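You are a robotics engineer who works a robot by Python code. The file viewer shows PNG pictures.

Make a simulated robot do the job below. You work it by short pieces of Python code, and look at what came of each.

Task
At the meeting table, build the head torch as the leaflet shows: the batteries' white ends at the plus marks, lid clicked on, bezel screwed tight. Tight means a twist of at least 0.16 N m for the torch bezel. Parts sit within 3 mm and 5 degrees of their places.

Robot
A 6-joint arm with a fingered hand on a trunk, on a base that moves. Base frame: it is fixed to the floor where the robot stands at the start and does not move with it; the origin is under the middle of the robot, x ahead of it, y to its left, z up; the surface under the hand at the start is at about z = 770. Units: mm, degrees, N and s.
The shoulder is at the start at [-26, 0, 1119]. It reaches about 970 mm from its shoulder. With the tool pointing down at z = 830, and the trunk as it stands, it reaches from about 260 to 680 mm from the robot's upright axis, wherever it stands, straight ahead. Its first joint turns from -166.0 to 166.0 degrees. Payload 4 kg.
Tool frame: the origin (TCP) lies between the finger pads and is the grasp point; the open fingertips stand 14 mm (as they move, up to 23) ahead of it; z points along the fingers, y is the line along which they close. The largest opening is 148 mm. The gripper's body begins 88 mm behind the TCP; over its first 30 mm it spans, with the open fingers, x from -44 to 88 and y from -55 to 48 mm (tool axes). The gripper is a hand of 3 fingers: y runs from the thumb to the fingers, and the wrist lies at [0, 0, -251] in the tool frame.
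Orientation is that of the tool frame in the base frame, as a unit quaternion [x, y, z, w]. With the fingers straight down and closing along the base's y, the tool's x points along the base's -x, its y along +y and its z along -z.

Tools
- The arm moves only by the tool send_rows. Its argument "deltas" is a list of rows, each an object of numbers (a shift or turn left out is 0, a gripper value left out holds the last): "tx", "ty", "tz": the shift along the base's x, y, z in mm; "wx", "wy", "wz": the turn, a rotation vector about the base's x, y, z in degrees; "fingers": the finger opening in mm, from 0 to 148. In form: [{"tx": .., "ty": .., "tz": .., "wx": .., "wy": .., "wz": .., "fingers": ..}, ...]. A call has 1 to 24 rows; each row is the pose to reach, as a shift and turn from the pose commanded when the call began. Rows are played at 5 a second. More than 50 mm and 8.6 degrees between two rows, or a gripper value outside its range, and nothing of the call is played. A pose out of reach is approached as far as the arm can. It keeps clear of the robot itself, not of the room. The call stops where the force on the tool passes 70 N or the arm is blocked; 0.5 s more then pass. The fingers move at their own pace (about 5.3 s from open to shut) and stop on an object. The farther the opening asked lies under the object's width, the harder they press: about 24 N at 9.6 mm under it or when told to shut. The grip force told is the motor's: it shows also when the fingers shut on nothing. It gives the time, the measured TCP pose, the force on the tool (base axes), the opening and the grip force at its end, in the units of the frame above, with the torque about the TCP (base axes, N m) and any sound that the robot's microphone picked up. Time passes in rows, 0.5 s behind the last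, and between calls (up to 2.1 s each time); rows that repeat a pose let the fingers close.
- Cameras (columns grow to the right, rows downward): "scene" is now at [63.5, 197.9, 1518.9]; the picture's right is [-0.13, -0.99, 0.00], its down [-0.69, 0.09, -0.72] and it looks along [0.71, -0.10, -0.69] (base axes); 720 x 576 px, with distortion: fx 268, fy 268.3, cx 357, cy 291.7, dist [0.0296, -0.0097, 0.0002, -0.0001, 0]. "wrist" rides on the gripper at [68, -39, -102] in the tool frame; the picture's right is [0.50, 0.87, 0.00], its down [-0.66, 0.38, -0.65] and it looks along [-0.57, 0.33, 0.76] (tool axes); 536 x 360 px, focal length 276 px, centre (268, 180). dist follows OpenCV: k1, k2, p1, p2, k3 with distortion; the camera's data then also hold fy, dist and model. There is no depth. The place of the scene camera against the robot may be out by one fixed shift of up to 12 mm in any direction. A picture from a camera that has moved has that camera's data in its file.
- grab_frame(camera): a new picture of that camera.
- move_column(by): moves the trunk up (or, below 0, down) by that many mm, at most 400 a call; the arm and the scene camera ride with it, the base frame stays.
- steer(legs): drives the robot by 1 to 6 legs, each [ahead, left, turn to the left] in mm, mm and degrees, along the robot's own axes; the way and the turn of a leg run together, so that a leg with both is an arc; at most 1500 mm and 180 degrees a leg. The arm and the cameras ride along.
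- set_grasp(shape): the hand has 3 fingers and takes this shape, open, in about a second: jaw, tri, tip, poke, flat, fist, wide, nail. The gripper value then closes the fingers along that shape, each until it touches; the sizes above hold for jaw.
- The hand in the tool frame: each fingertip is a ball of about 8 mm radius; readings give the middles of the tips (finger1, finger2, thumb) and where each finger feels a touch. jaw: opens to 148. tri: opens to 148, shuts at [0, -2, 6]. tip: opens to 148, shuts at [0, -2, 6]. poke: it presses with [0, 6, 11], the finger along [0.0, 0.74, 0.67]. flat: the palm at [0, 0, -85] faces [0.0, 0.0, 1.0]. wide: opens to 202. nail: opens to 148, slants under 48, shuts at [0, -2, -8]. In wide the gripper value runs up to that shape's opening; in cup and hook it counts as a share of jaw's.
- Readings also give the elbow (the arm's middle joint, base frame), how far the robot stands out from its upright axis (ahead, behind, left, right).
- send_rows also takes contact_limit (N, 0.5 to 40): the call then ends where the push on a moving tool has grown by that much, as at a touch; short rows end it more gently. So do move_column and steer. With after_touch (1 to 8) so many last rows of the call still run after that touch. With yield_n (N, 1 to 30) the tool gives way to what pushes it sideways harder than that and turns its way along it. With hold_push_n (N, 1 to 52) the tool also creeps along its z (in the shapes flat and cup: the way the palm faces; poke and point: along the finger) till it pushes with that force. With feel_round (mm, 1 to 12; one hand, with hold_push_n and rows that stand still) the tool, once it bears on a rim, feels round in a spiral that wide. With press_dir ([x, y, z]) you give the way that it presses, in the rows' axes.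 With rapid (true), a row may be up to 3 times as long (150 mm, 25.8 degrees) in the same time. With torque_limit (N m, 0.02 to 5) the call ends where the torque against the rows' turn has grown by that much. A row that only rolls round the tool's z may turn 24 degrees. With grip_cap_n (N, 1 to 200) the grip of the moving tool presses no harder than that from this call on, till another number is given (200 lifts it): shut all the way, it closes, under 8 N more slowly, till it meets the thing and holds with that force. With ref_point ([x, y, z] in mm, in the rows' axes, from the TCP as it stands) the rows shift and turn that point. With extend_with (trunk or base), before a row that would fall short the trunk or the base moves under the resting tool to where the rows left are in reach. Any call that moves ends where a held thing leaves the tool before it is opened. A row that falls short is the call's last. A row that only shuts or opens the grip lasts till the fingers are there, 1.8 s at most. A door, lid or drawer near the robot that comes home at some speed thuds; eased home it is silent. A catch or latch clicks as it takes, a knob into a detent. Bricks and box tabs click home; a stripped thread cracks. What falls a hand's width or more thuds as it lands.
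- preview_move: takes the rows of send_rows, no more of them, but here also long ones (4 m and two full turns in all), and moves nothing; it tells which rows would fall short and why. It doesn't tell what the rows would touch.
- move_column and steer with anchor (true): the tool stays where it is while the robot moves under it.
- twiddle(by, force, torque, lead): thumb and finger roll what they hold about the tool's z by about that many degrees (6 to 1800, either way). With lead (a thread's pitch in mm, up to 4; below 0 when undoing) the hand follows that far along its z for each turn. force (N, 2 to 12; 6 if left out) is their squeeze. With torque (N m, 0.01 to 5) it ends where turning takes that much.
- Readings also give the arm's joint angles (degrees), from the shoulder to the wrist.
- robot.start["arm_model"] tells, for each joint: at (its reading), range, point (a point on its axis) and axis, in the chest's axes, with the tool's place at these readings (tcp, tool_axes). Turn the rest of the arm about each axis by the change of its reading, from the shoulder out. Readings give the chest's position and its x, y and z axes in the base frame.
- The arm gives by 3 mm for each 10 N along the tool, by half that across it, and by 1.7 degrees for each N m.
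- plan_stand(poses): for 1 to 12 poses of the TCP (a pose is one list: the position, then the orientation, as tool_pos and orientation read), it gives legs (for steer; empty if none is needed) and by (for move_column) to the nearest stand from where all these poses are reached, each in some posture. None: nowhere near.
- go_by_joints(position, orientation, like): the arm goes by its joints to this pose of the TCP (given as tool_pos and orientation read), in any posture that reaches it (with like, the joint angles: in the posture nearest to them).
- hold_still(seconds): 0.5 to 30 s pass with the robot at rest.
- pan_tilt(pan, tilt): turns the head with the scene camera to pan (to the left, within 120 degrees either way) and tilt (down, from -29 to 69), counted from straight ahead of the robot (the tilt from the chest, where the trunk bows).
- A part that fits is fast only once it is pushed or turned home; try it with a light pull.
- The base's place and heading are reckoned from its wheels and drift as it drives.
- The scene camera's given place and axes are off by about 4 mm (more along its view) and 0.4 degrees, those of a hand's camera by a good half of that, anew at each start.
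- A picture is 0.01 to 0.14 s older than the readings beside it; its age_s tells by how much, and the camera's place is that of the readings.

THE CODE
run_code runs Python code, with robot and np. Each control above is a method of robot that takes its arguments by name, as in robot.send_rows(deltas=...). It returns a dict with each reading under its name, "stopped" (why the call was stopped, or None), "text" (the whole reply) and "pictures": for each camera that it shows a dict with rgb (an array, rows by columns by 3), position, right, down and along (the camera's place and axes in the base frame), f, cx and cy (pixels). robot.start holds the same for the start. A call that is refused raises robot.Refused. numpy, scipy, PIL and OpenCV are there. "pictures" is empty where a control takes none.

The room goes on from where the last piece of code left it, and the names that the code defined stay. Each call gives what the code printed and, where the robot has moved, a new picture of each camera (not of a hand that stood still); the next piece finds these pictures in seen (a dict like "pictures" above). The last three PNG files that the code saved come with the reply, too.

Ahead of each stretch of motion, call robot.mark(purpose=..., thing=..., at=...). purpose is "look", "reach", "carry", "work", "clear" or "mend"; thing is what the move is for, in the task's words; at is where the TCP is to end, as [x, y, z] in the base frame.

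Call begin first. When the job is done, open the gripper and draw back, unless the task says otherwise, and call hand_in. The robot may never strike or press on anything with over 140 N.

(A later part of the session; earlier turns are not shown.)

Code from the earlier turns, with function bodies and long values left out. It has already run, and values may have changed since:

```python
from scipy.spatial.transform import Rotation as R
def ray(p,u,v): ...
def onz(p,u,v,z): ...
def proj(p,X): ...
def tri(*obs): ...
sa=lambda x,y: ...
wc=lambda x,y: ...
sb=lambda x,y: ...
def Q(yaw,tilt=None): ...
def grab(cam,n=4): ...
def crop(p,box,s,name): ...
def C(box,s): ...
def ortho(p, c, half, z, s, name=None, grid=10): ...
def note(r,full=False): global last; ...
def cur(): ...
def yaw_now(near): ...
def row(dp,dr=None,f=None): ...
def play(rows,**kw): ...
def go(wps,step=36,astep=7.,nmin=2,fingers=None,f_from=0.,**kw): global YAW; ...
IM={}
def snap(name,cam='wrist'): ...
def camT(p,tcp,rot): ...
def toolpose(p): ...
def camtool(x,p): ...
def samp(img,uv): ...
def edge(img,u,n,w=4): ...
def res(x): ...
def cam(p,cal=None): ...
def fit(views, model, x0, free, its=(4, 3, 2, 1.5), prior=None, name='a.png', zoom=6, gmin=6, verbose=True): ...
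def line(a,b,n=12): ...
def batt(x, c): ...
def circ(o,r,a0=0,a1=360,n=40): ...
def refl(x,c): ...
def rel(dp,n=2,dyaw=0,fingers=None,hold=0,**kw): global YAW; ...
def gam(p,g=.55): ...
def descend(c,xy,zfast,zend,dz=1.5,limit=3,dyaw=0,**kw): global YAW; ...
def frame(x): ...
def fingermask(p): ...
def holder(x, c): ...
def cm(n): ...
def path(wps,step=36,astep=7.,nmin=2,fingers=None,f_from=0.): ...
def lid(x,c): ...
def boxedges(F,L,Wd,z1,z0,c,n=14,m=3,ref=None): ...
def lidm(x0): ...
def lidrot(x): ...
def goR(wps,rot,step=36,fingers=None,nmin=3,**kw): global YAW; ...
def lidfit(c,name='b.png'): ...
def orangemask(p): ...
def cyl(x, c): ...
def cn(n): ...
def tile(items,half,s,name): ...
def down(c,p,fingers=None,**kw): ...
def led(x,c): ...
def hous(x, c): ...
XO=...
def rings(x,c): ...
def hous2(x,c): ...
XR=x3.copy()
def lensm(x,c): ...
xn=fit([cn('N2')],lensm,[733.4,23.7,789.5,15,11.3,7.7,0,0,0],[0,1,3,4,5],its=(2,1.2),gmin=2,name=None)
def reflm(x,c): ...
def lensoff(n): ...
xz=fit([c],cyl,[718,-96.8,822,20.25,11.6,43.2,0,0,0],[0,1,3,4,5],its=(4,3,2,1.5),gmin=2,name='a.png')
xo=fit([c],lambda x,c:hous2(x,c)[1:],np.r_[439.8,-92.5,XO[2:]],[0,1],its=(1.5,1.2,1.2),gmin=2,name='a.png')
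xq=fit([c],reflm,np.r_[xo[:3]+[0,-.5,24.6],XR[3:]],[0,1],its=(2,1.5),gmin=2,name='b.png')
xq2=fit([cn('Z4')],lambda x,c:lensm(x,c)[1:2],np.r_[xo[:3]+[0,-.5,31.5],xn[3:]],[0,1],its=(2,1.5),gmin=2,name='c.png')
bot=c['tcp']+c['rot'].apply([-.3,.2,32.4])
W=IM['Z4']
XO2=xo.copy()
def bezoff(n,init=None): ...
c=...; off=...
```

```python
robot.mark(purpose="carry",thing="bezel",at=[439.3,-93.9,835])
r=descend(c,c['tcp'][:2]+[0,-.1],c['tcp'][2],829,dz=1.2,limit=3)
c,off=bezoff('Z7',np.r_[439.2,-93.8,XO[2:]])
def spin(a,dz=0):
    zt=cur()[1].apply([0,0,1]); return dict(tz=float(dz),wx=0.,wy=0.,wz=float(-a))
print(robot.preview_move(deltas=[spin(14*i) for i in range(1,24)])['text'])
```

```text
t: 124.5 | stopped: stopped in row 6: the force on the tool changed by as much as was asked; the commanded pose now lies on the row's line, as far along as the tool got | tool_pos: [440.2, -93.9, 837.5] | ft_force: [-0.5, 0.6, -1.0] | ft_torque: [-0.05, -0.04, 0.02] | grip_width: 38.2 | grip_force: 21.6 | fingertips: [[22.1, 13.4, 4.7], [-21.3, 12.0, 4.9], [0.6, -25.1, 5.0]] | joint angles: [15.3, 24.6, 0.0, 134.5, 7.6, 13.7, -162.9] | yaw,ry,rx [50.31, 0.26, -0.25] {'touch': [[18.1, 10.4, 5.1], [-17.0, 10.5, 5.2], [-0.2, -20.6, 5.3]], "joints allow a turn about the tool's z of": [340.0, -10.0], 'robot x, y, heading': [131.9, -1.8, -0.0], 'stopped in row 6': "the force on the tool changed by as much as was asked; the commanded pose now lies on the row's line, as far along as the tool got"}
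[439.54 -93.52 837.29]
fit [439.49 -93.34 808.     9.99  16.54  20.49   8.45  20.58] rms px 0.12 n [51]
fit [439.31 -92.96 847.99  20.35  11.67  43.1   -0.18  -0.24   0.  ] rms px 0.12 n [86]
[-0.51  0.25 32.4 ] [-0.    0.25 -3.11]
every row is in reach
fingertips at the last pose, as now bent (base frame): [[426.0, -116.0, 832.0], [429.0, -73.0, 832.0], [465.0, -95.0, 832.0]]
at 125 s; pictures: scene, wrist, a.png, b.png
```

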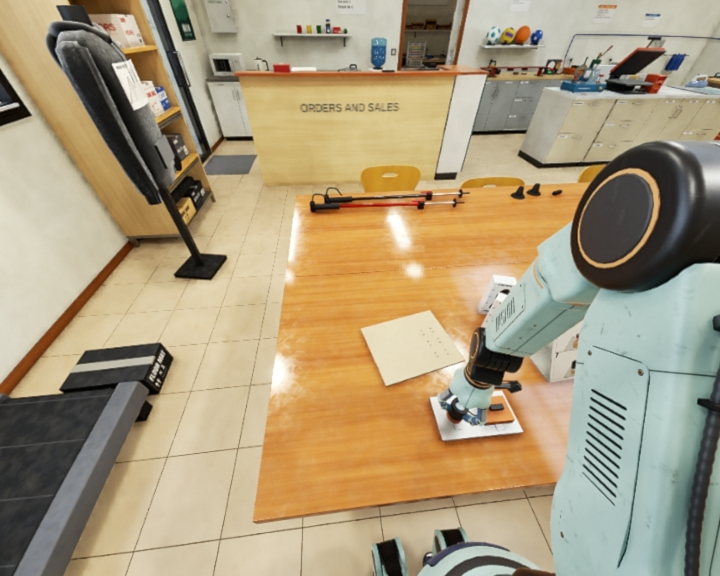

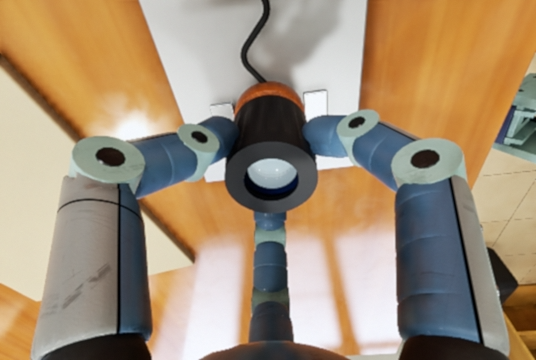

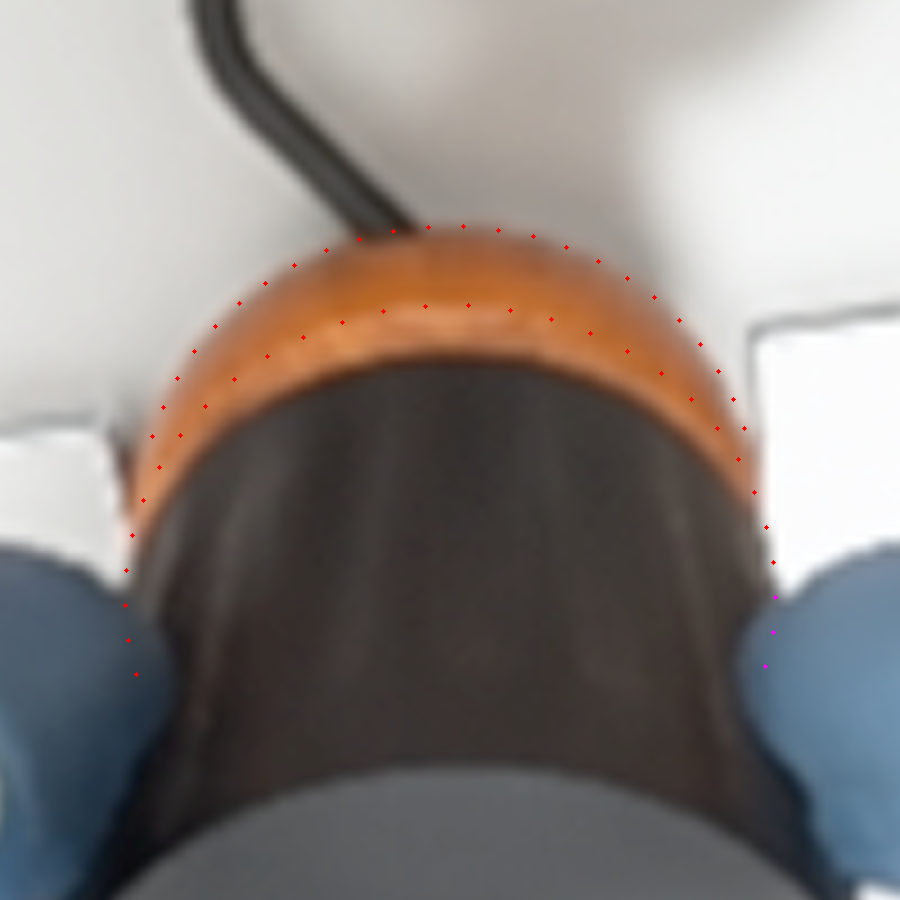

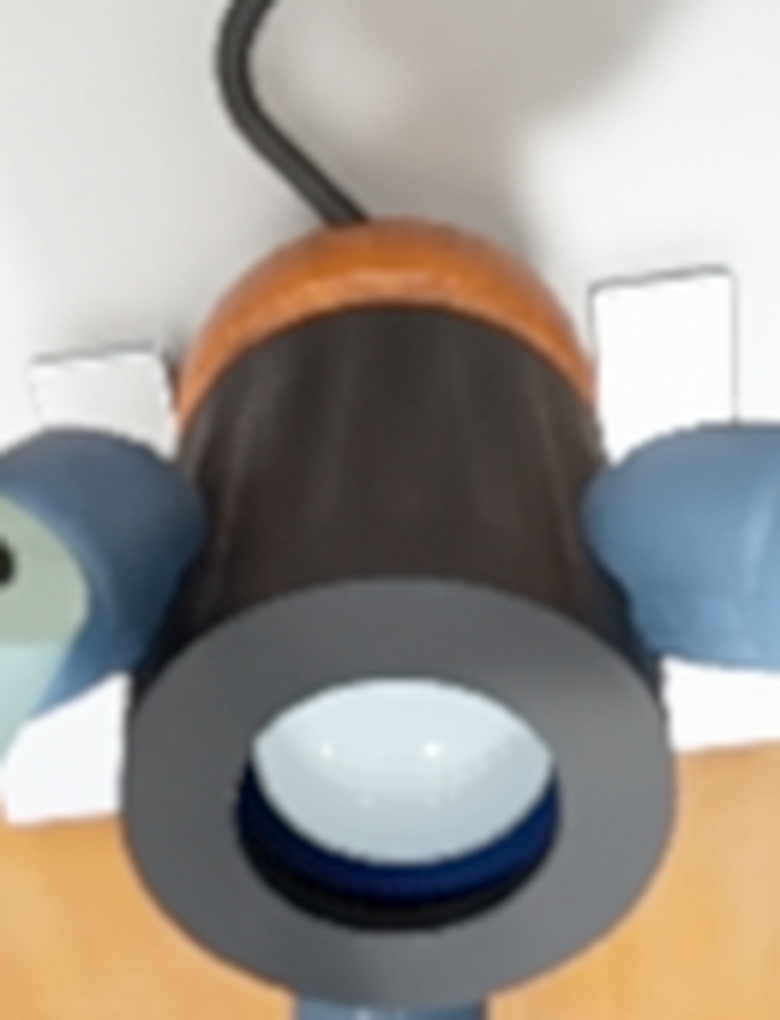

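```python
robot.mark(purpose="work",thing="bezel",at=[439.4,-93.6,834])
angs=np.cumsum([7]+[15]*14+[11]*9)
r=note(robot.send_rows(deltas=[spin(a) for a in angs],hold_push_n=4,torque_limit=0.13,grip_cap_n=11),True)
YAW=yaw_now(50-(r['joint angles'][6]+162.9));print(YAW)
c,off=bezoff('Z8',np.r_[439.3,-93.6,XO[2:]])
```

```text
t: 129.7
tool_pos: [439.1, -93.1, 835.5]
orientation: [0.731, -0.683, -0.003, 0.0]
ft_force: [-1.5, -0.2, 3.4]
ft_torque: [0.0, 0.01, -0.01]
grip_width: 38.2
grip_force: 10.7
shape: tip
fingertips: [[22.1, 13.4, 4.7], [-21.2, 12.5, 6.3], [0.2, -25.8, 4.8]]
touch: [[17.5, 10.3, 5.2], [-18.0, 10.2, 5.8], [-0.4, -19.4, 4.9]]
joint angles: [15.7, 24.8, 0.0, 134.4, 9.5, 13.6, 151.3]
elbow: [335.2, -53.1, 1412.5]
joints allow a turn about the tool's z of: [20.0, -320.0]
trunk travel left (down, up): [-269.0, 48.0]
robot x, y, heading: [131.9, -1.7, -0.0]
stands out: [378.0, 282.0, 345.0, 260.0]
chest position: [75.4, 0.7, 1123.7]
chest axes: [[0.9904, -0.0012, -0.1379], [0.0012, 1.0, 0.0], [0.1379, -0.0001, 0.9904]]
head pan, tilt: [-7.6, 44.0]
-266.11205328642694
[439.22 -93.89 835.21]
fit [439.64 -93.41 808.     9.99  16.54  20.49   8.45  20.58] rms px 0.18 n [47]
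fit [438.59 -93.27 845.91  20.35  11.67  43.1   -0.06  -0.31   0.  ] rms px 0.11 n [76]
[-0.49  0.24 32.4 ] [-0.81  0.1  -5.19]
at 130 s; pictures: scene, wrist, a.png, b.png
```

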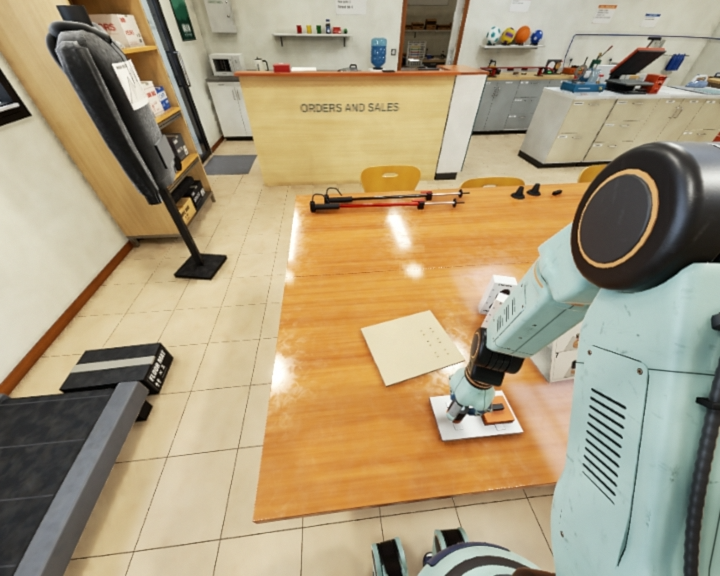

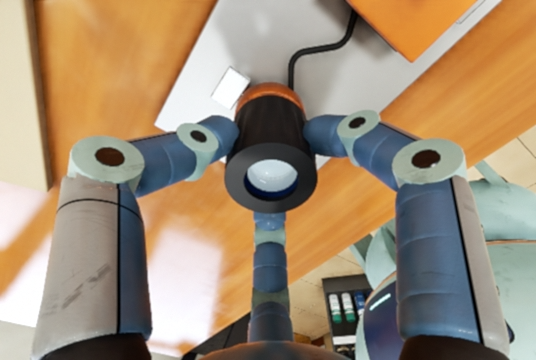

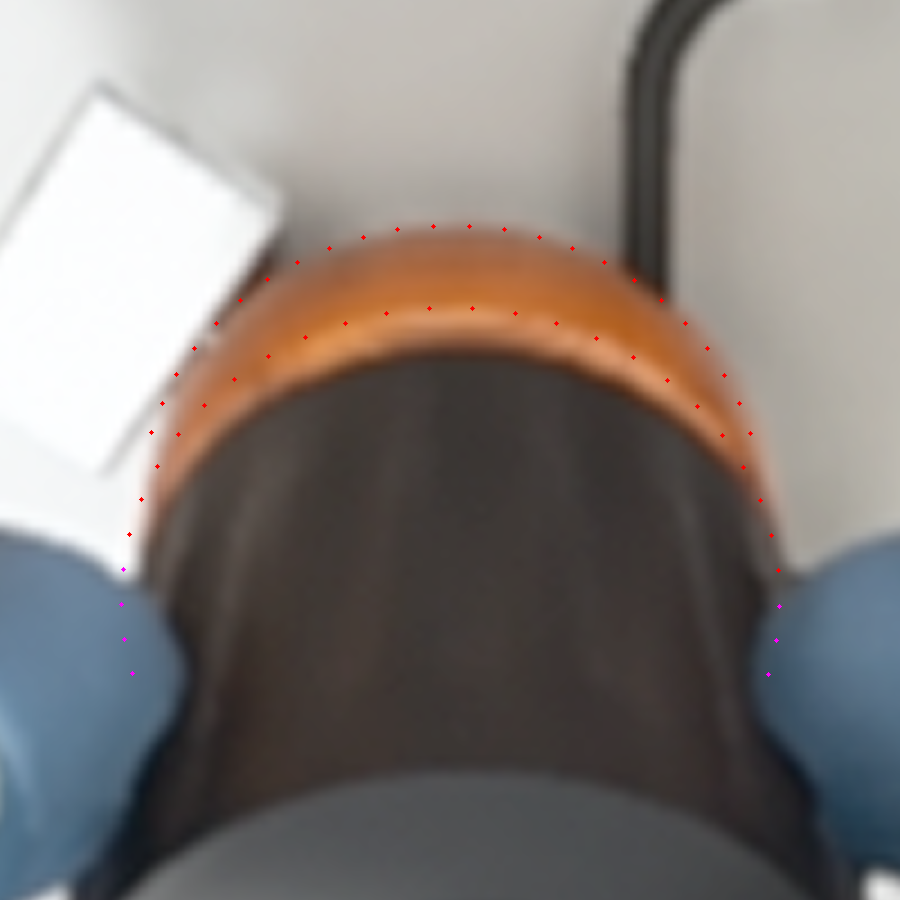

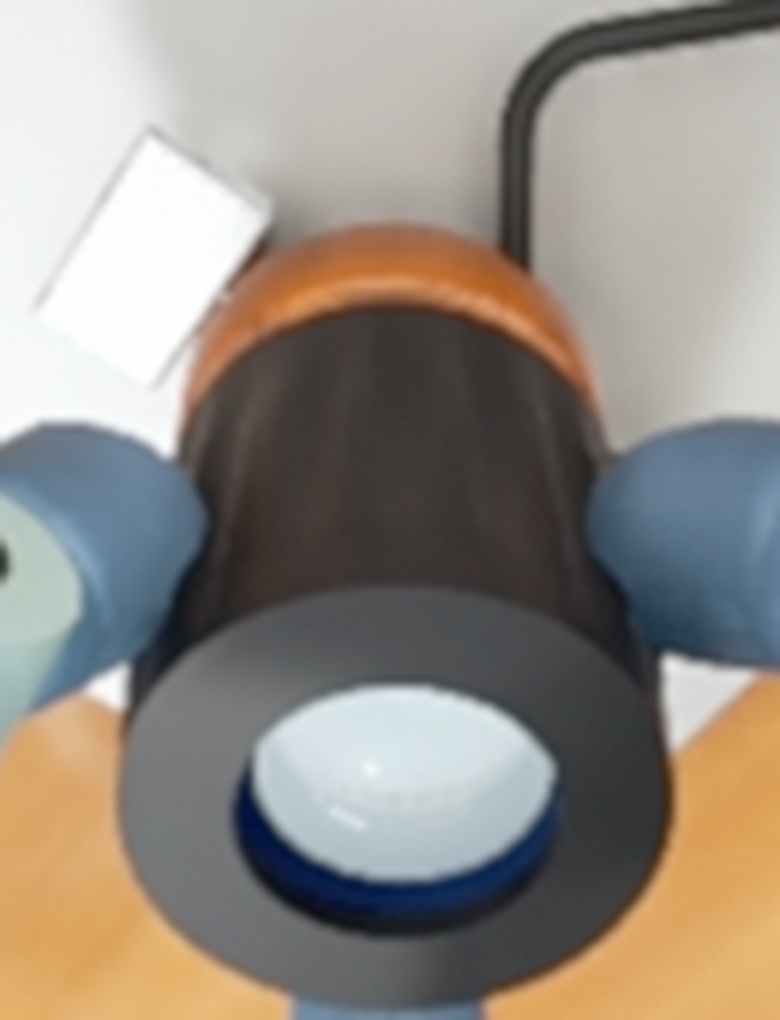

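```python
def rewind(a,dz=1.0):
    global YAW
    n=int(np.ceil(a/23.5))
    r=play([row([0,0,dz],f=48)])
    r=note(robot.send_rows(deltas=[spin(-a*(i+1)/n) for i in range(n)])); YAW+=a
    return r
robot.mark(purpose="work",thing="bezel",at=[439.4,-93.6,833])
r=rewind(316)
W=snap('Z9');c=cm('Z9')
x3=fit([c],cyl,np.r_[c['tcp']+c['rot'].apply([0,0,-10.7]),xz[3:]],[0,1,2,6,7],its=(5,3,2,1.2),gmin=2,name='c.png')
e=c['rot'].inv().apply(x3[:3]-c['tcp']);print(e)
assert np.hypot(e[0],e[1])<2
r=play([row([0,0,0],f=26)]*2,grip_cap_n=11)
angs=np.cumsum([7]+[13]*23)
r=note(robot.send_rows(deltas=[spin(a) for a in angs],hold_push_n=4,torque_limit=0.13),True)
YAW=yaw_now(50-(r['joint angles'][6]+162.9));print(YAW)
c,off=bezoff('Z10',np.r_[439.3,-93.6,XO[2:]])
```

```text
t: 130.4 | stopped: None | tool_pos: [439.8, -93.8, 836.7] | ft_force: [-0.5, -0.3, 0.5] | ft_torque: [-0.02, -0.01, 0.0] | grip_width: 44.3 | grip_force: 0.1 | fingertips: [[23.6, 14.9, 5.3], [-24.8, 14.2, 6.1], [0.0, -29.1, 4.4]] | joint angles: [15.7, 24.8, 0.0, 134.2, 9.3, 13.7, 151.4] | yaw,ry,rx [93.97, 0.33, 0.15] {"joints allow a turn about the tool's z of": [20.0, -320.0], 'robot x, y, heading': [131.9, -1.7, -0.0]}
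t: 133.7 | stopped: None | tool_pos: [440.0, -93.6, 837.1] | ft_force: [0.2, -0.5, 1.0] | ft_torque: [0.0, 0.02, 0.02] | grip_width: 48.1 | grip_force: 0.1 | fingertips: [[28.4, 16.1, 6.1], [-27.0, 16.0, 5.6], [-0.3, -31.1, 6.2]] | joint angles: [15.6, 25.0, 0.0, 134.2, 9.1, 13.7, -164.6] | yaw,ry,rx [50.31, 0.3, 0.11] {"joints allow a turn about the tool's z of": [340.0, -10.0], 'robot x, y, heading': [131.9, -1.7, -0.0]}
fit [438.8  -93.   847.68  20.35  11.67  43.1   -0.1   -0.32   0.  ] rms px 0.11 n [94]
[  0.3    1.02 -11.74]
t: 135.0 | stopped: None | tool_pos: [439.6, -93.6, 836.6] | ft_force: [-1.2, 0.9, 0.6] | ft_torque: [0.0, 0.01, 0.0] | grip_width: 40.9 | grip_force: 11.2 | fingertips: [[23.1, 13.1, 5.1], [-21.9, 12.4, 4.9], [0.3, -26.2, 4.4]] | joint angles: [15.6, 25.0, 0.0, 134.3, 9.1, 13.6, -164.4] | yaw,ry,rx [49.95, 0.3, 0.11] {'mean force': [-0.61, -0.21, 0.06], 'touch': [[18.0, 11.9, 5.0], [-18.2, 9.1, 5.1], [1.0, -20.6, 4.6]], "joints allow a turn about the tool's z of": [340.0, -10.0], 'robot x, y, heading': [131.8, -1.7, -0.0]}
t: 140.3
tool_pos: [439.5, -93.8, 832.4]
orientation: [0.788, -0.615, 0.0, 0.001]
ft_force: [-2.0, 1.9, 3.3]
ft_torque: [0.0, 0.01, 0.05]
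grip_width: 40.5
grip_force: 10.8
shape: tip
fingertips: [[23.1, 13.1, 5.1], [-21.9, 12.4, 4.9], [0.3, -26.2, 4.4]]
touch: [[17.9, 11.0, 4.6], [-19.0, 10.5, 4.9], [0.9, -21.0, 5.2]]
joint angles: [15.5, 25.3, 0.0, 134.4, 9.0, 12.9, 141.8]
elbow: [335.7, -53.3, 1412.9]
joints allow a turn about the tool's z of: [30.0, -310.0]
trunk travel left (down, up): [-269.0, 48.0]
robot x, y, heading: [131.9, -1.7, -0.0]
stands out: [387.0, 282.0, 345.0, 260.0]
chest position: [75.4, 0.2, 1122.6]
chest axes: [[0.9905, -0.0012, -0.1377], [0.0012, 1.0, -0.0001], [0.1377, -0.0001, 0.9905]]
head pan, tilt: [-7.6, 44.0]
-255.94094770385436
[439.69 -93.47 832.25]
fit [439.33 -93.41 808.     9.99  16.54  20.49   8.45  20.58] rms px 0.1 n [46]
fit [438.   -92.56 842.95  20.35  11.67  43.1   -0.06  -0.42   0.  ] rms px 0.25 n [69]
[-1.22  1.06 32.4 ] [-1.02  0.8  -8.15]
at 140 s; pictures: scene, wrist, c.png, a.png, b.png
```

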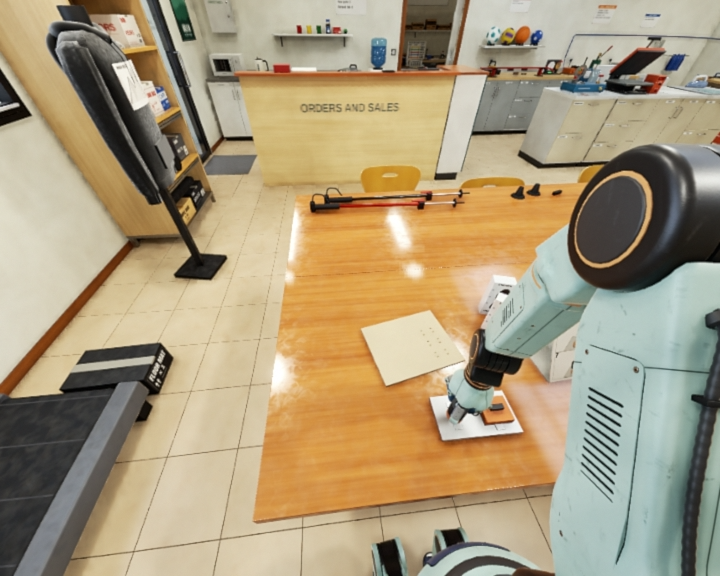

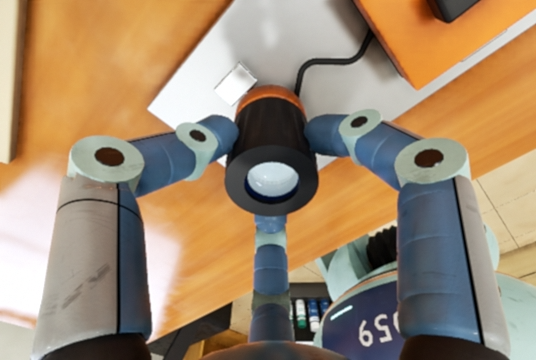

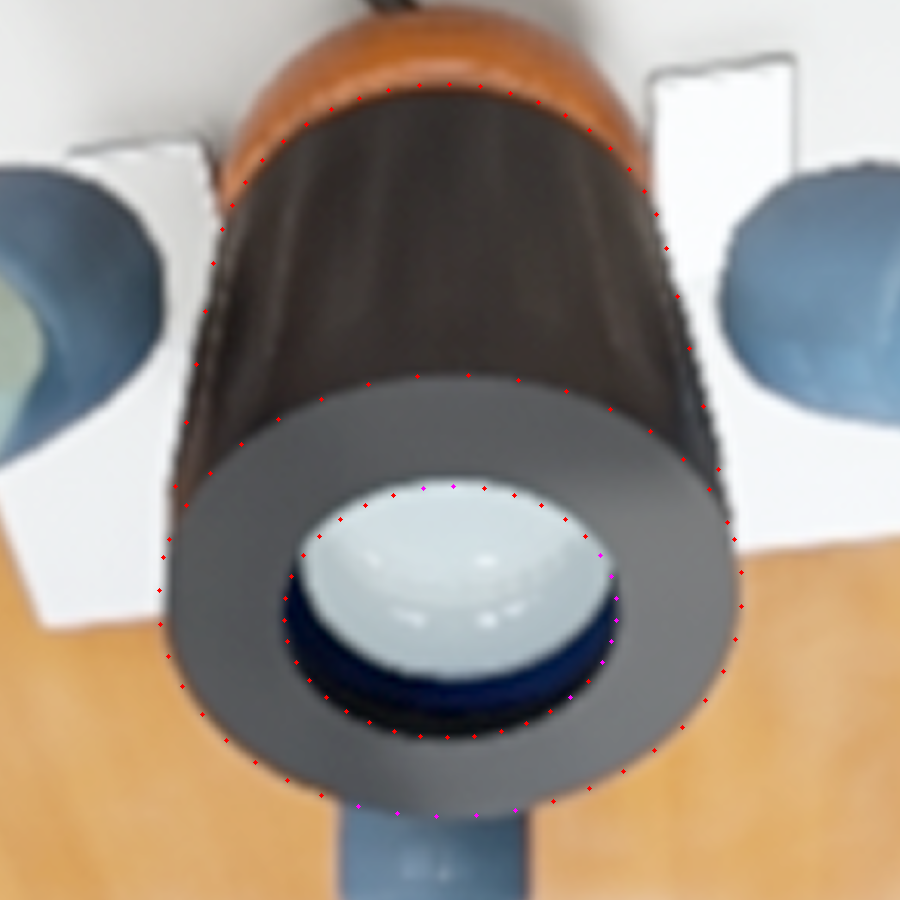

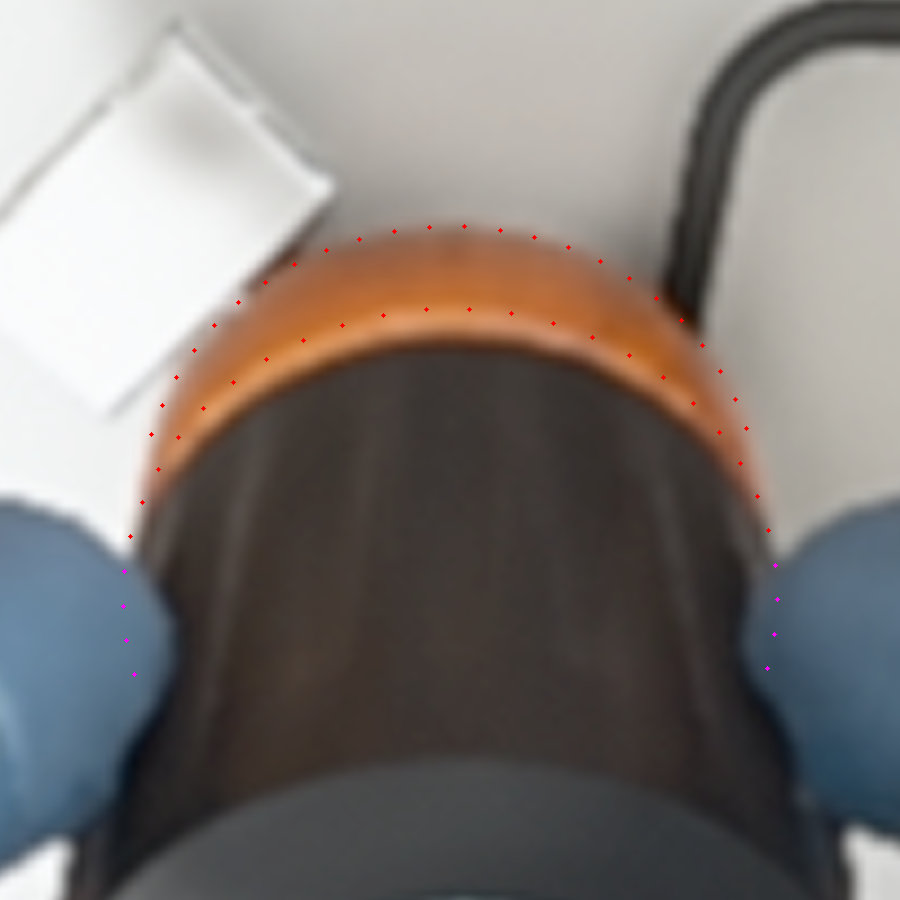

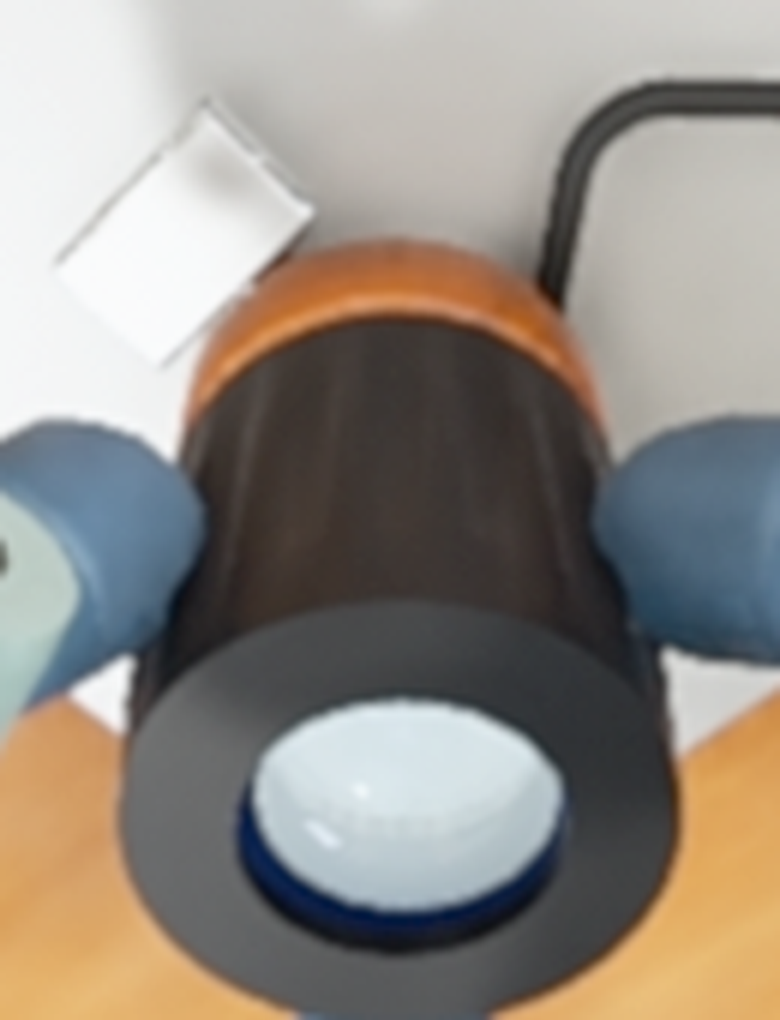

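```python
r=note(robot.send_rows(deltas=[spin(a) for a in (5,12,19,25)],hold_push_n=4,torque_limit=0.15))
YAW=yaw_now(50-(r['joint angles'][6]+162.9));print(YAW)
```

```text
t: 141.5 | stopped: None | tool_pos: [439.7, -93.6, 832.2] | ft_force: [-1.9, 0.9, 3.8] | ft_torque: [-0.01, 0.01, 0.06] | grip_width: 40.6 | grip_force: 10.7 | fingertips: [[23.1, 13.1, 5.1], [-21.8, 12.9, 4.5], [0.3, -26.2, 4.4]] | joint angles: [15.5, 25.4, 0.0, 134.4, 9.2, 12.8, 166.7] | yaw,ry,rx [78.97, 0.25, -0.06] {'touch': [[18.0, 11.1, 5.0], [-18.1, 10.2, 4.3], [1.6, -20.8, 5.2]], "joints allow a turn about the tool's z of": [10.0, -340.0], 'robot x, y, heading': [131.8, -1.7, -0.0]}
-281.03414717243777
at 141 s; pictures: scene, wrist
```

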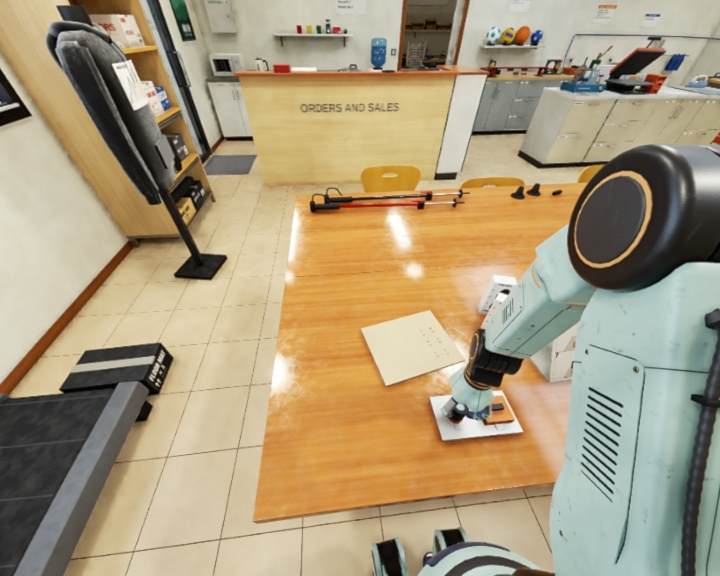

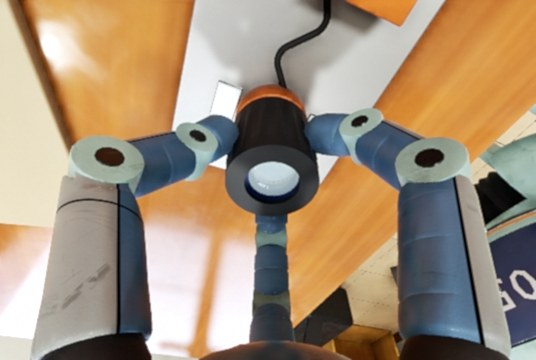

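```python
robot.mark(purpose="work",thing="bezel",at=[439.4,-93.6,832])
r=rewind(280,dz=1.2)
r=play([row([-.3,.2,0],f=26)]*2,grip_cap_n=11)
angs=np.cumsum([5]+[9]*23)
j0=r['joint angles'][6]
r=note(robot.send_rows(deltas=[spin(a) for a in angs],hold_push_n=3,torque_limit=0.17),True)
YAW=yaw_now(50-(r['joint angles'][6]+162.9));print(YAW,r['joint angles'][6]-j0)
c,off=bezoff('Z11',np.r_[439.3,-93.6,XO[2:]])
```

```text
t: 142.1 | stopped: None | tool_pos: [440.7, -93.5, 834.1] | ft_force: [0.0, 0.5, 0.4] | ft_torque: [-0.01, 0.01, 0.0] | grip_width: 44.8 | grip_force: 0.0 | fingertips: [[25.4, 14.1, 5.1], [-24.6, 14.9, 4.6], [-0.6, -28.2, 4.9]] | joint angles: [15.5, 25.3, 0.0, 134.3, 9.1, 12.9, 166.7] | yaw,ry,rx [79.04, 0.25, -0.06] {'touch': [None, [-17.5, 10.6, 4.9], None], "joints allow a turn about the tool's z of": [10.0, -340.0], 'robot x, y, heading': [131.9, -1.7, -0.0]}
t: 145.0 | stopped: None | tool_pos: [440.5, -93.0, 833.6] | ft_force: [0.2, 0.5, -1.1] | ft_torque: [0.0, 0.01, 0.0] | grip_width: 47.4 | grip_force: 0.0 | fingertips: [[29.0, 16.8, 6.2], [-28.1, 16.3, 5.6], [-0.1, -32.4, 5.6]] | joint angles: [15.6, 25.4, 0.0, 134.3, 10.8, 12.9, -115.4] | yaw,ry,rx [-0.8, 0.11, 0.34] {"joints allow a turn about the tool's z of": [290.0, -60.0], 'robot x, y, heading': [131.9, -1.7, -0.0]}
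t: 146.1 | stopped: None | tool_pos: [439.7, -92.5, 832.6] | ft_force: [-0.1, -1.6, 0.3] | ft_torque: [-0.04, -0.01, 0.0] | grip_width: 39.4 | grip_force: 11.0 | fingertips: [[23.2, 12.7, 5.4], [-21.1, 13.2, 4.6], [0.1, -26.9, 4.9]] | joint angles: [15.6, 25.5, 0.0, 134.4, 10.7, 12.9, -115.0] | yaw,ry,rx [-0.92, -0.12, 0.34] {'touch': [[18.7, 10.4, 5.1], [-16.5, 10.0, 5.3], [-0.6, -20.2, 4.8]], "joints allow a turn about the tool's z of": [290.0, -60.0], 'robot x, y, heading': [131.9, -1.7, -0.0]}
t: 151.4
tool_pos: [438.1, -94.7, 831.5]
orientation: [0.959, -0.283, 0.0, 0.001]
ft_force: [-2.1, 1.6, 0.6]
ft_torque: [0.01, 0.03, 0.03]
grip_width: 38.9
grip_force: 11.1
shape: tip
fingertips: [[23.2, 12.7, 5.4], [-21.1, 13.2, 4.6], [0.1, -26.9, 4.9]]
touch: [[18.1, 10.6, 5.0], [-17.3, 10.0, 5.1], [0.0, -21.6, 5.1]]
joint angles: [15.5, 25.6, 0.0, 134.4, 9.0, 12.6, 98.8]
elbow: [337.9, -56.0, 1409.9]
joints allow a turn about the tool's z of: [70.0, -270.0]
trunk travel left (down, up): [-269.0, 48.0]
robot x, y, heading: [131.8, -1.8, -0.0]
stands out: [417.0, 282.0, 345.0, 260.0]
chest position: [75.4, -0.1, 1122.6]
chest axes: [[0.9905, -0.0011, -0.1378], [0.0012, 1.0, 0.0002], [0.1378, -0.0003, 0.9905]]
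head pan, tilt: [-7.6, 44.0]
-212.88252988167096 213.8
[438.3  -93.8  830.86]
fit [438.31 -94.03 808.     9.99  16.54  20.49   8.45  20.58] rms px 0.13 n [45]
fit [436.32 -94.17 841.56  20.35  11.67  43.1    0.08  -0.56   0.  ] rms px 0.21 n [69]
[-1.08  1.06 32.4 ] [-1.57 -0.09 -9.54]
at 151 s; pictures: scene, wrist, a.png, b.png
```

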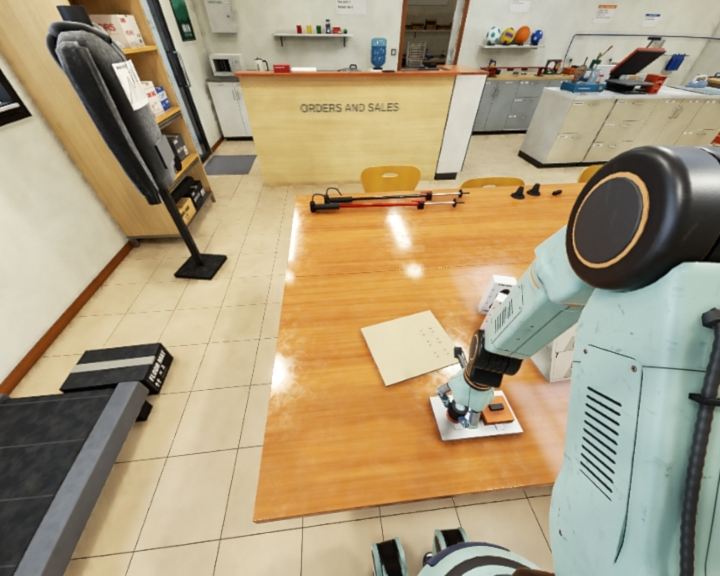

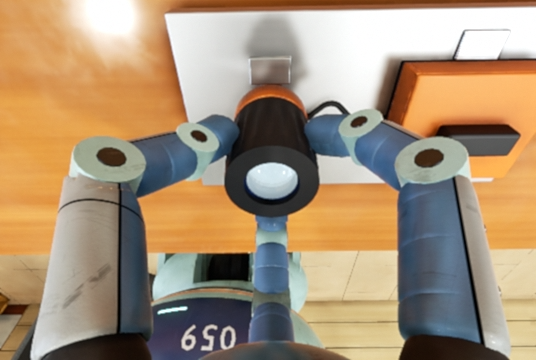

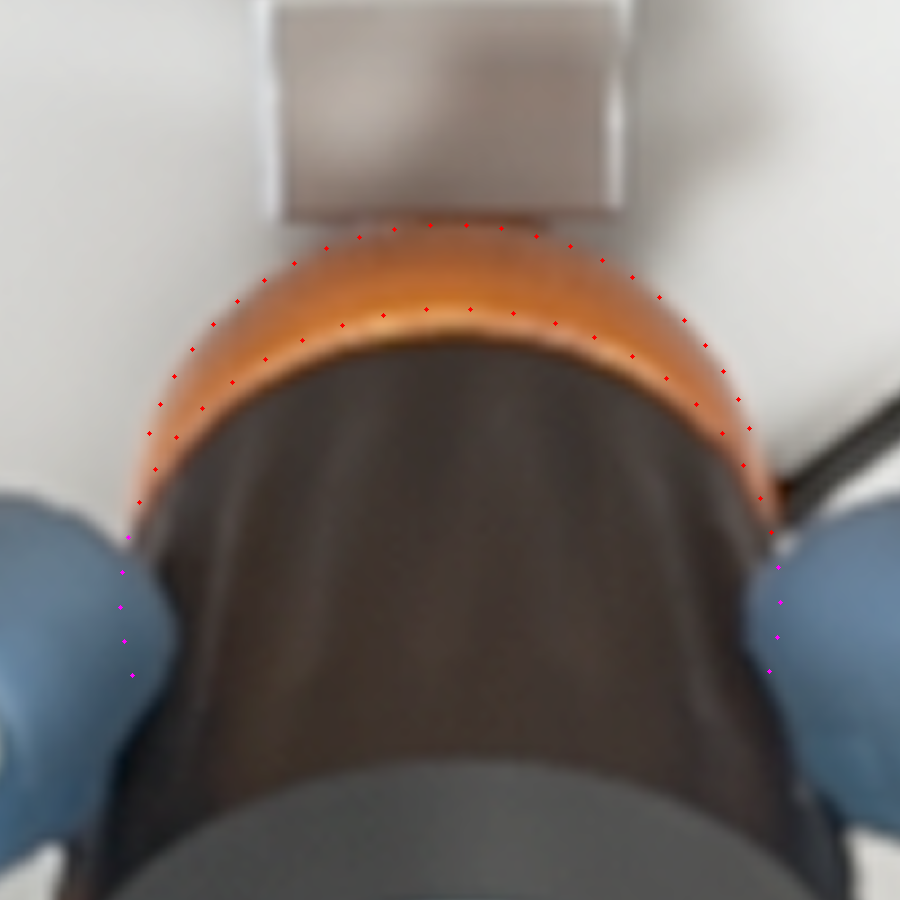

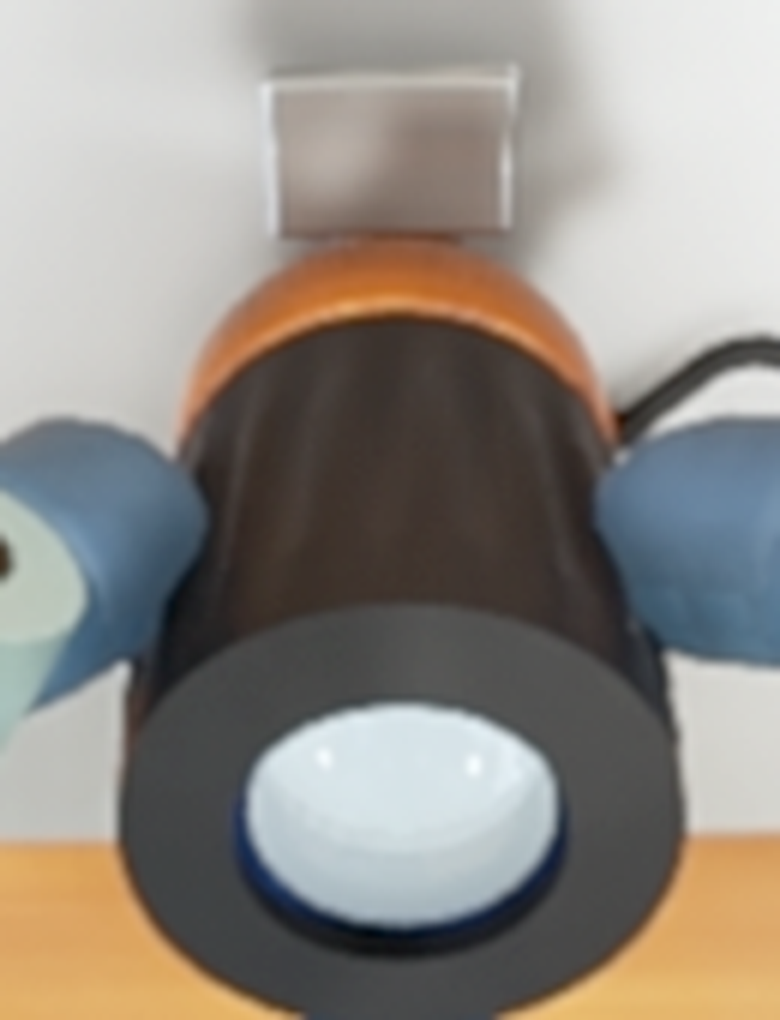

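```python
j0=r['joint angles'][6]
r=note(robot.send_rows(deltas=[spin(a) for a in np.arange(1,12)*6.1],hold_push_n=3,torque_limit=0.17))
YAW=yaw_now(50-(r['joint angles'][6]+162.9));print(YAW,r['joint angles'][6]-j0)
c,off=bezoff('Z12',np.r_[439.3,-93.6,XO[2:]])
```

```text
t: 154.0 | stopped: None | tool_pos: [439.2, -94.3, 830.8] | ft_force: [-0.1, -0.3, 2.7] | ft_torque: [0.02, 0.01, 0.07] | grip_width: 39.0 | grip_force: 10.6 | fingertips: [[23.2, 12.7, 5.4], [-21.4, 12.8, 5.3], [0.1, -26.9, 4.9]] | joint angles: [15.5, 25.7, 0.0, 134.5, 10.0, 12.3, 164.8] | yaw,ry,rx [79.93, 0.0, -0.0] {'touch': [[18.1, 10.7, 5.0], [-16.6, 9.8, 4.9], [0.0, -19.5, 5.1]], "joints allow a turn about the tool's z of": [10.0, -340.0], 'robot x, y, heading': [131.9, -1.7, -0.0]}
-280.0659001388433 66.00000000000001
[438.55 -93.77 830.54]
fit [438.84 -93.7  808.     9.99  16.54  20.49   8.45  20.58] rms px 0.18 n [45]
fit [437.39 -92.18 841.24  20.35  11.67  43.1   -0.52  -0.25   0.  ] rms px 0.21 n [68]
[-1.    1.15 32.4 ] [-1.26  1.13 -9.85]
at 154 s; pictures: scene, wrist, a.png, b.png
```

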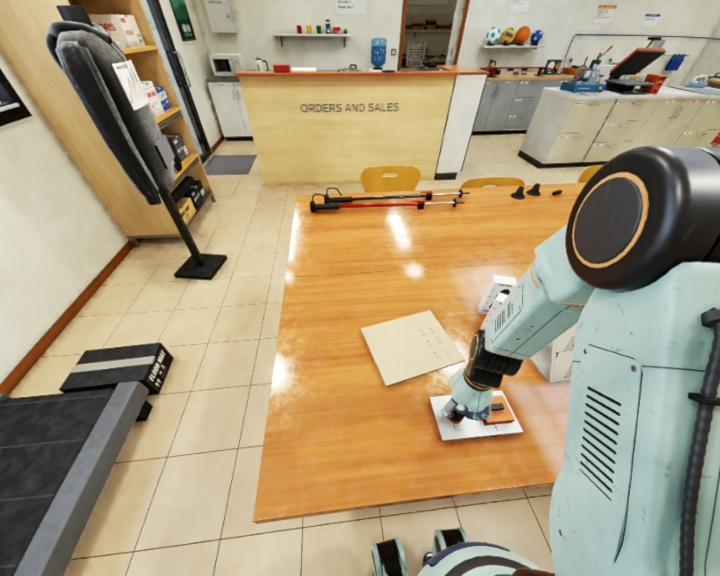

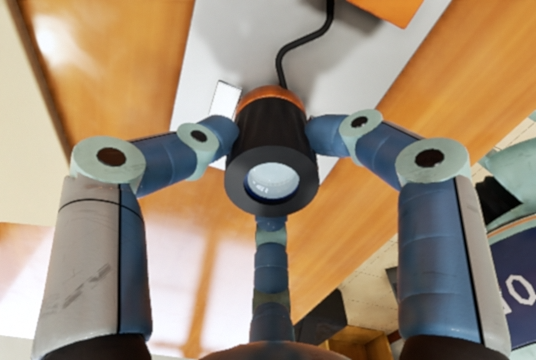

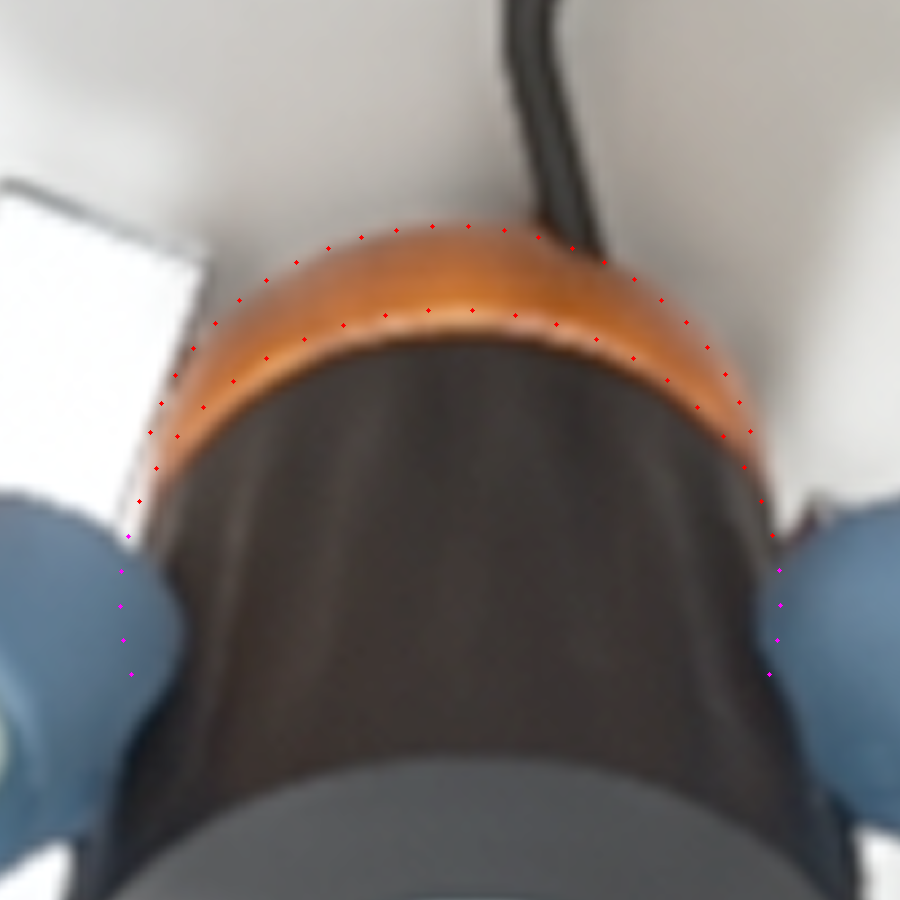

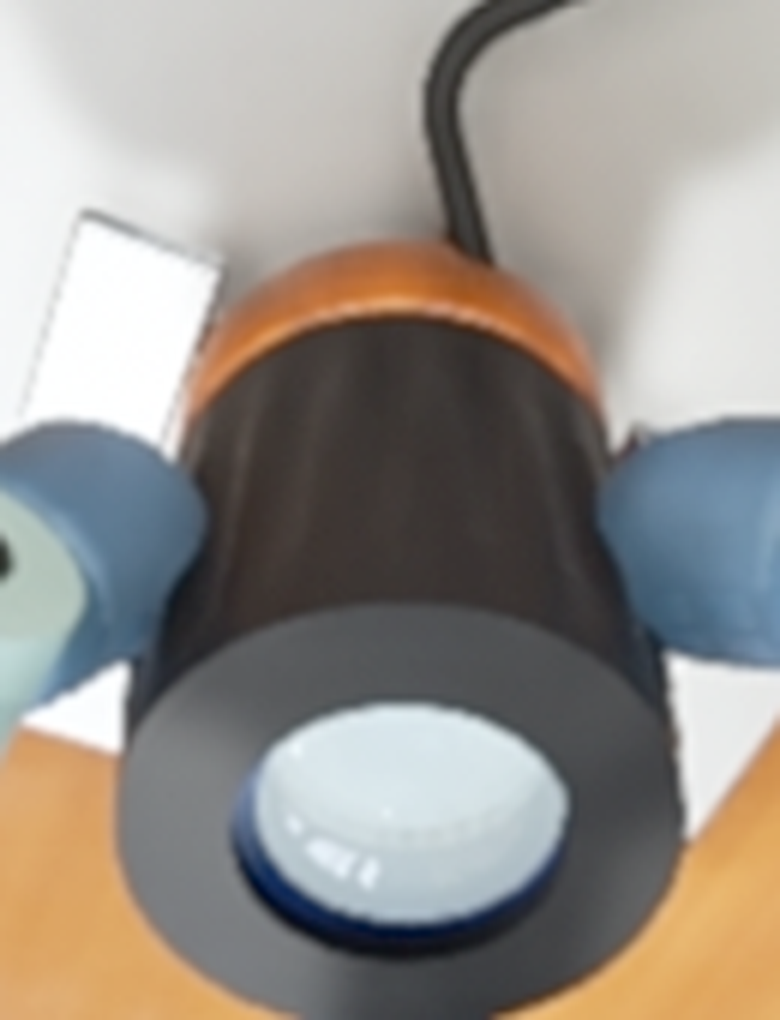

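```python
robot.mark(purpose="work",thing="bezel",at=[439.2,-93.8,831])
r=rewind(235,dz=1.2)
r=play([row([0,0,0],f=26)]*2,grip_cap_n=11)
angs=np.cumsum([4]+[7.5]*23)
j0=r['joint angles'][6]
r=note(robot.send_rows(deltas=[spin(a) for a in angs],hold_push_n=3,torque_limit=0.17),True)
YAW=yaw_now(50-(r['joint angles'][6]+162.9));print(YAW,r['joint angles'][6]-j0)
c,off=bezoff('Z13',np.r_[439.3,-93.6,XO[2:]])
```

```text
t: 154.7 | stopped: None | tool_pos: [440.1, -94.5, 830.1] | ft_force: [0.0, 0.6, -0.9] | ft_torque: [-0.03, -0.02, 0.02] | grip_width: 44.9 | grip_force: 0.1 | fingertips: [[25.1, 14.7, 5.2], [-24.0, 14.8, 5.2], [-0.4, -29.4, 5.3]] | joint angles: [15.5, 25.7, 0.0, 134.4, 9.9, 12.5, 165.1] | yaw,ry,rx [79.86, 0.0, -0.0] {"joints allow a turn about the tool's z of": [10.0, -340.0], 'robot x, y, heading': [131.9, -1.7, -0.0]}
t: 157.3 | stopped: None | tool_pos: [440.1, -94.7, 830.2] | ft_force: [-0.3, 0.1, -1.0] | ft_torque: [0.05, 0.01, 0.0] | grip_width: 46.0 | grip_force: 0.1 | fingertips: [[27.3, 15.7, 6.7], [-27.5, 16.0, 6.4], [-0.1, -32.8, 5.5]] | joint angles: [15.5, 25.6, 0.0, 134.6, 10.3, 12.0, -70.8] | yaw,ry,rx [-44.67, -0.26, 0.02] {"joints allow a turn about the tool's z of": [240.0, -100.0], 'robot x, y, heading': [131.9, -1.7, -0.0]}
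t: 158.3 | stopped: None | tool_pos: [439.7, -94.8, 829.8] | ft_force: [-0.5, 0.0, -0.4] | ft_torque: [0.01, 0.02, 0.02] | grip_width: 35.8 | grip_force: 7.6 | fingertips: [[21.9, 13.2, 6.7], [-22.6, 13.1, 6.6], [-0.4, -26.5, 5.5]] | joint angles: [15.5, 25.7, 0.0, 134.6, 10.3, 12.0, -70.6] | yaw,ry,rx [-44.92, -0.21, -0.09] {'mean force': [-0.3, -0.23, -0.14], 'touch': [[16.8, 10.8, 6.1], [-17.8, 10.5, 6.0], [0.6, -21.1, 5.6]], "joints allow a turn about the tool's z of": [240.0, -100.0], 'robot x, y, heading': [131.8, -1.7, -0.0]}
t: 163.1
tool_pos: [438.0, -93.9, 829.3]
orientation: [0.995, -0.101, -0.002, 0.002]
ft_force: [0.2, -0.3, 0.5]
ft_torque: [0.0, -0.04, 0.13]
grip_width: 36.0
grip_force: 10.9
shape: tip
fingertips: [[23.0, 13.1, 5.8], [-20.8, 14.2, 5.4], [-0.4, -26.5, 5.5]]
touch: [[18.2, 10.8, 6.3], [-16.4, 9.4, 4.5], [1.3, -20.3, 5.8]]
joint angles: [15.4, 25.9, 0.0, 134.5, 8.9, 12.3, 77.5]
elbow: [336.8, -53.2, 1409.5]
joints allow a turn about the tool's z of: [90.0, -250.0]
trunk travel left (down, up): [-269.0, 48.0]
robot x, y, heading: [131.9, -1.7, -0.0]
stands out: [410.0, 282.0, 345.0, 260.0]
chest position: [75.8, 0.1, 1122.6]
chest axes: [[0.9904, -0.0011, -0.138], [0.0012, 1.0, 0.0], [0.138, -0.0002, 0.9904]]
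head pan, tilt: [-7.6, 44.0]
stopped in row 21: the torque grew by the amount asked; the commanded pose is now the measured one
-191.5917523932257 148.1
[438.42 -94.18 829.05]
fit [438.31 -94.51 808.     9.99  16.54  20.49   8.45  20.58] rms px 0.24 n [44]
fit [436.57 -94.95 839.75  20.35  11.67  43.1    0.01  -0.18   0.  ] rms px 0.2 n [53]
[-1.43  0.97 32.41] [ -1.61  -0.43 -11.35]
at 163 s; pictures: scene, wrist, a.png, b.png
```

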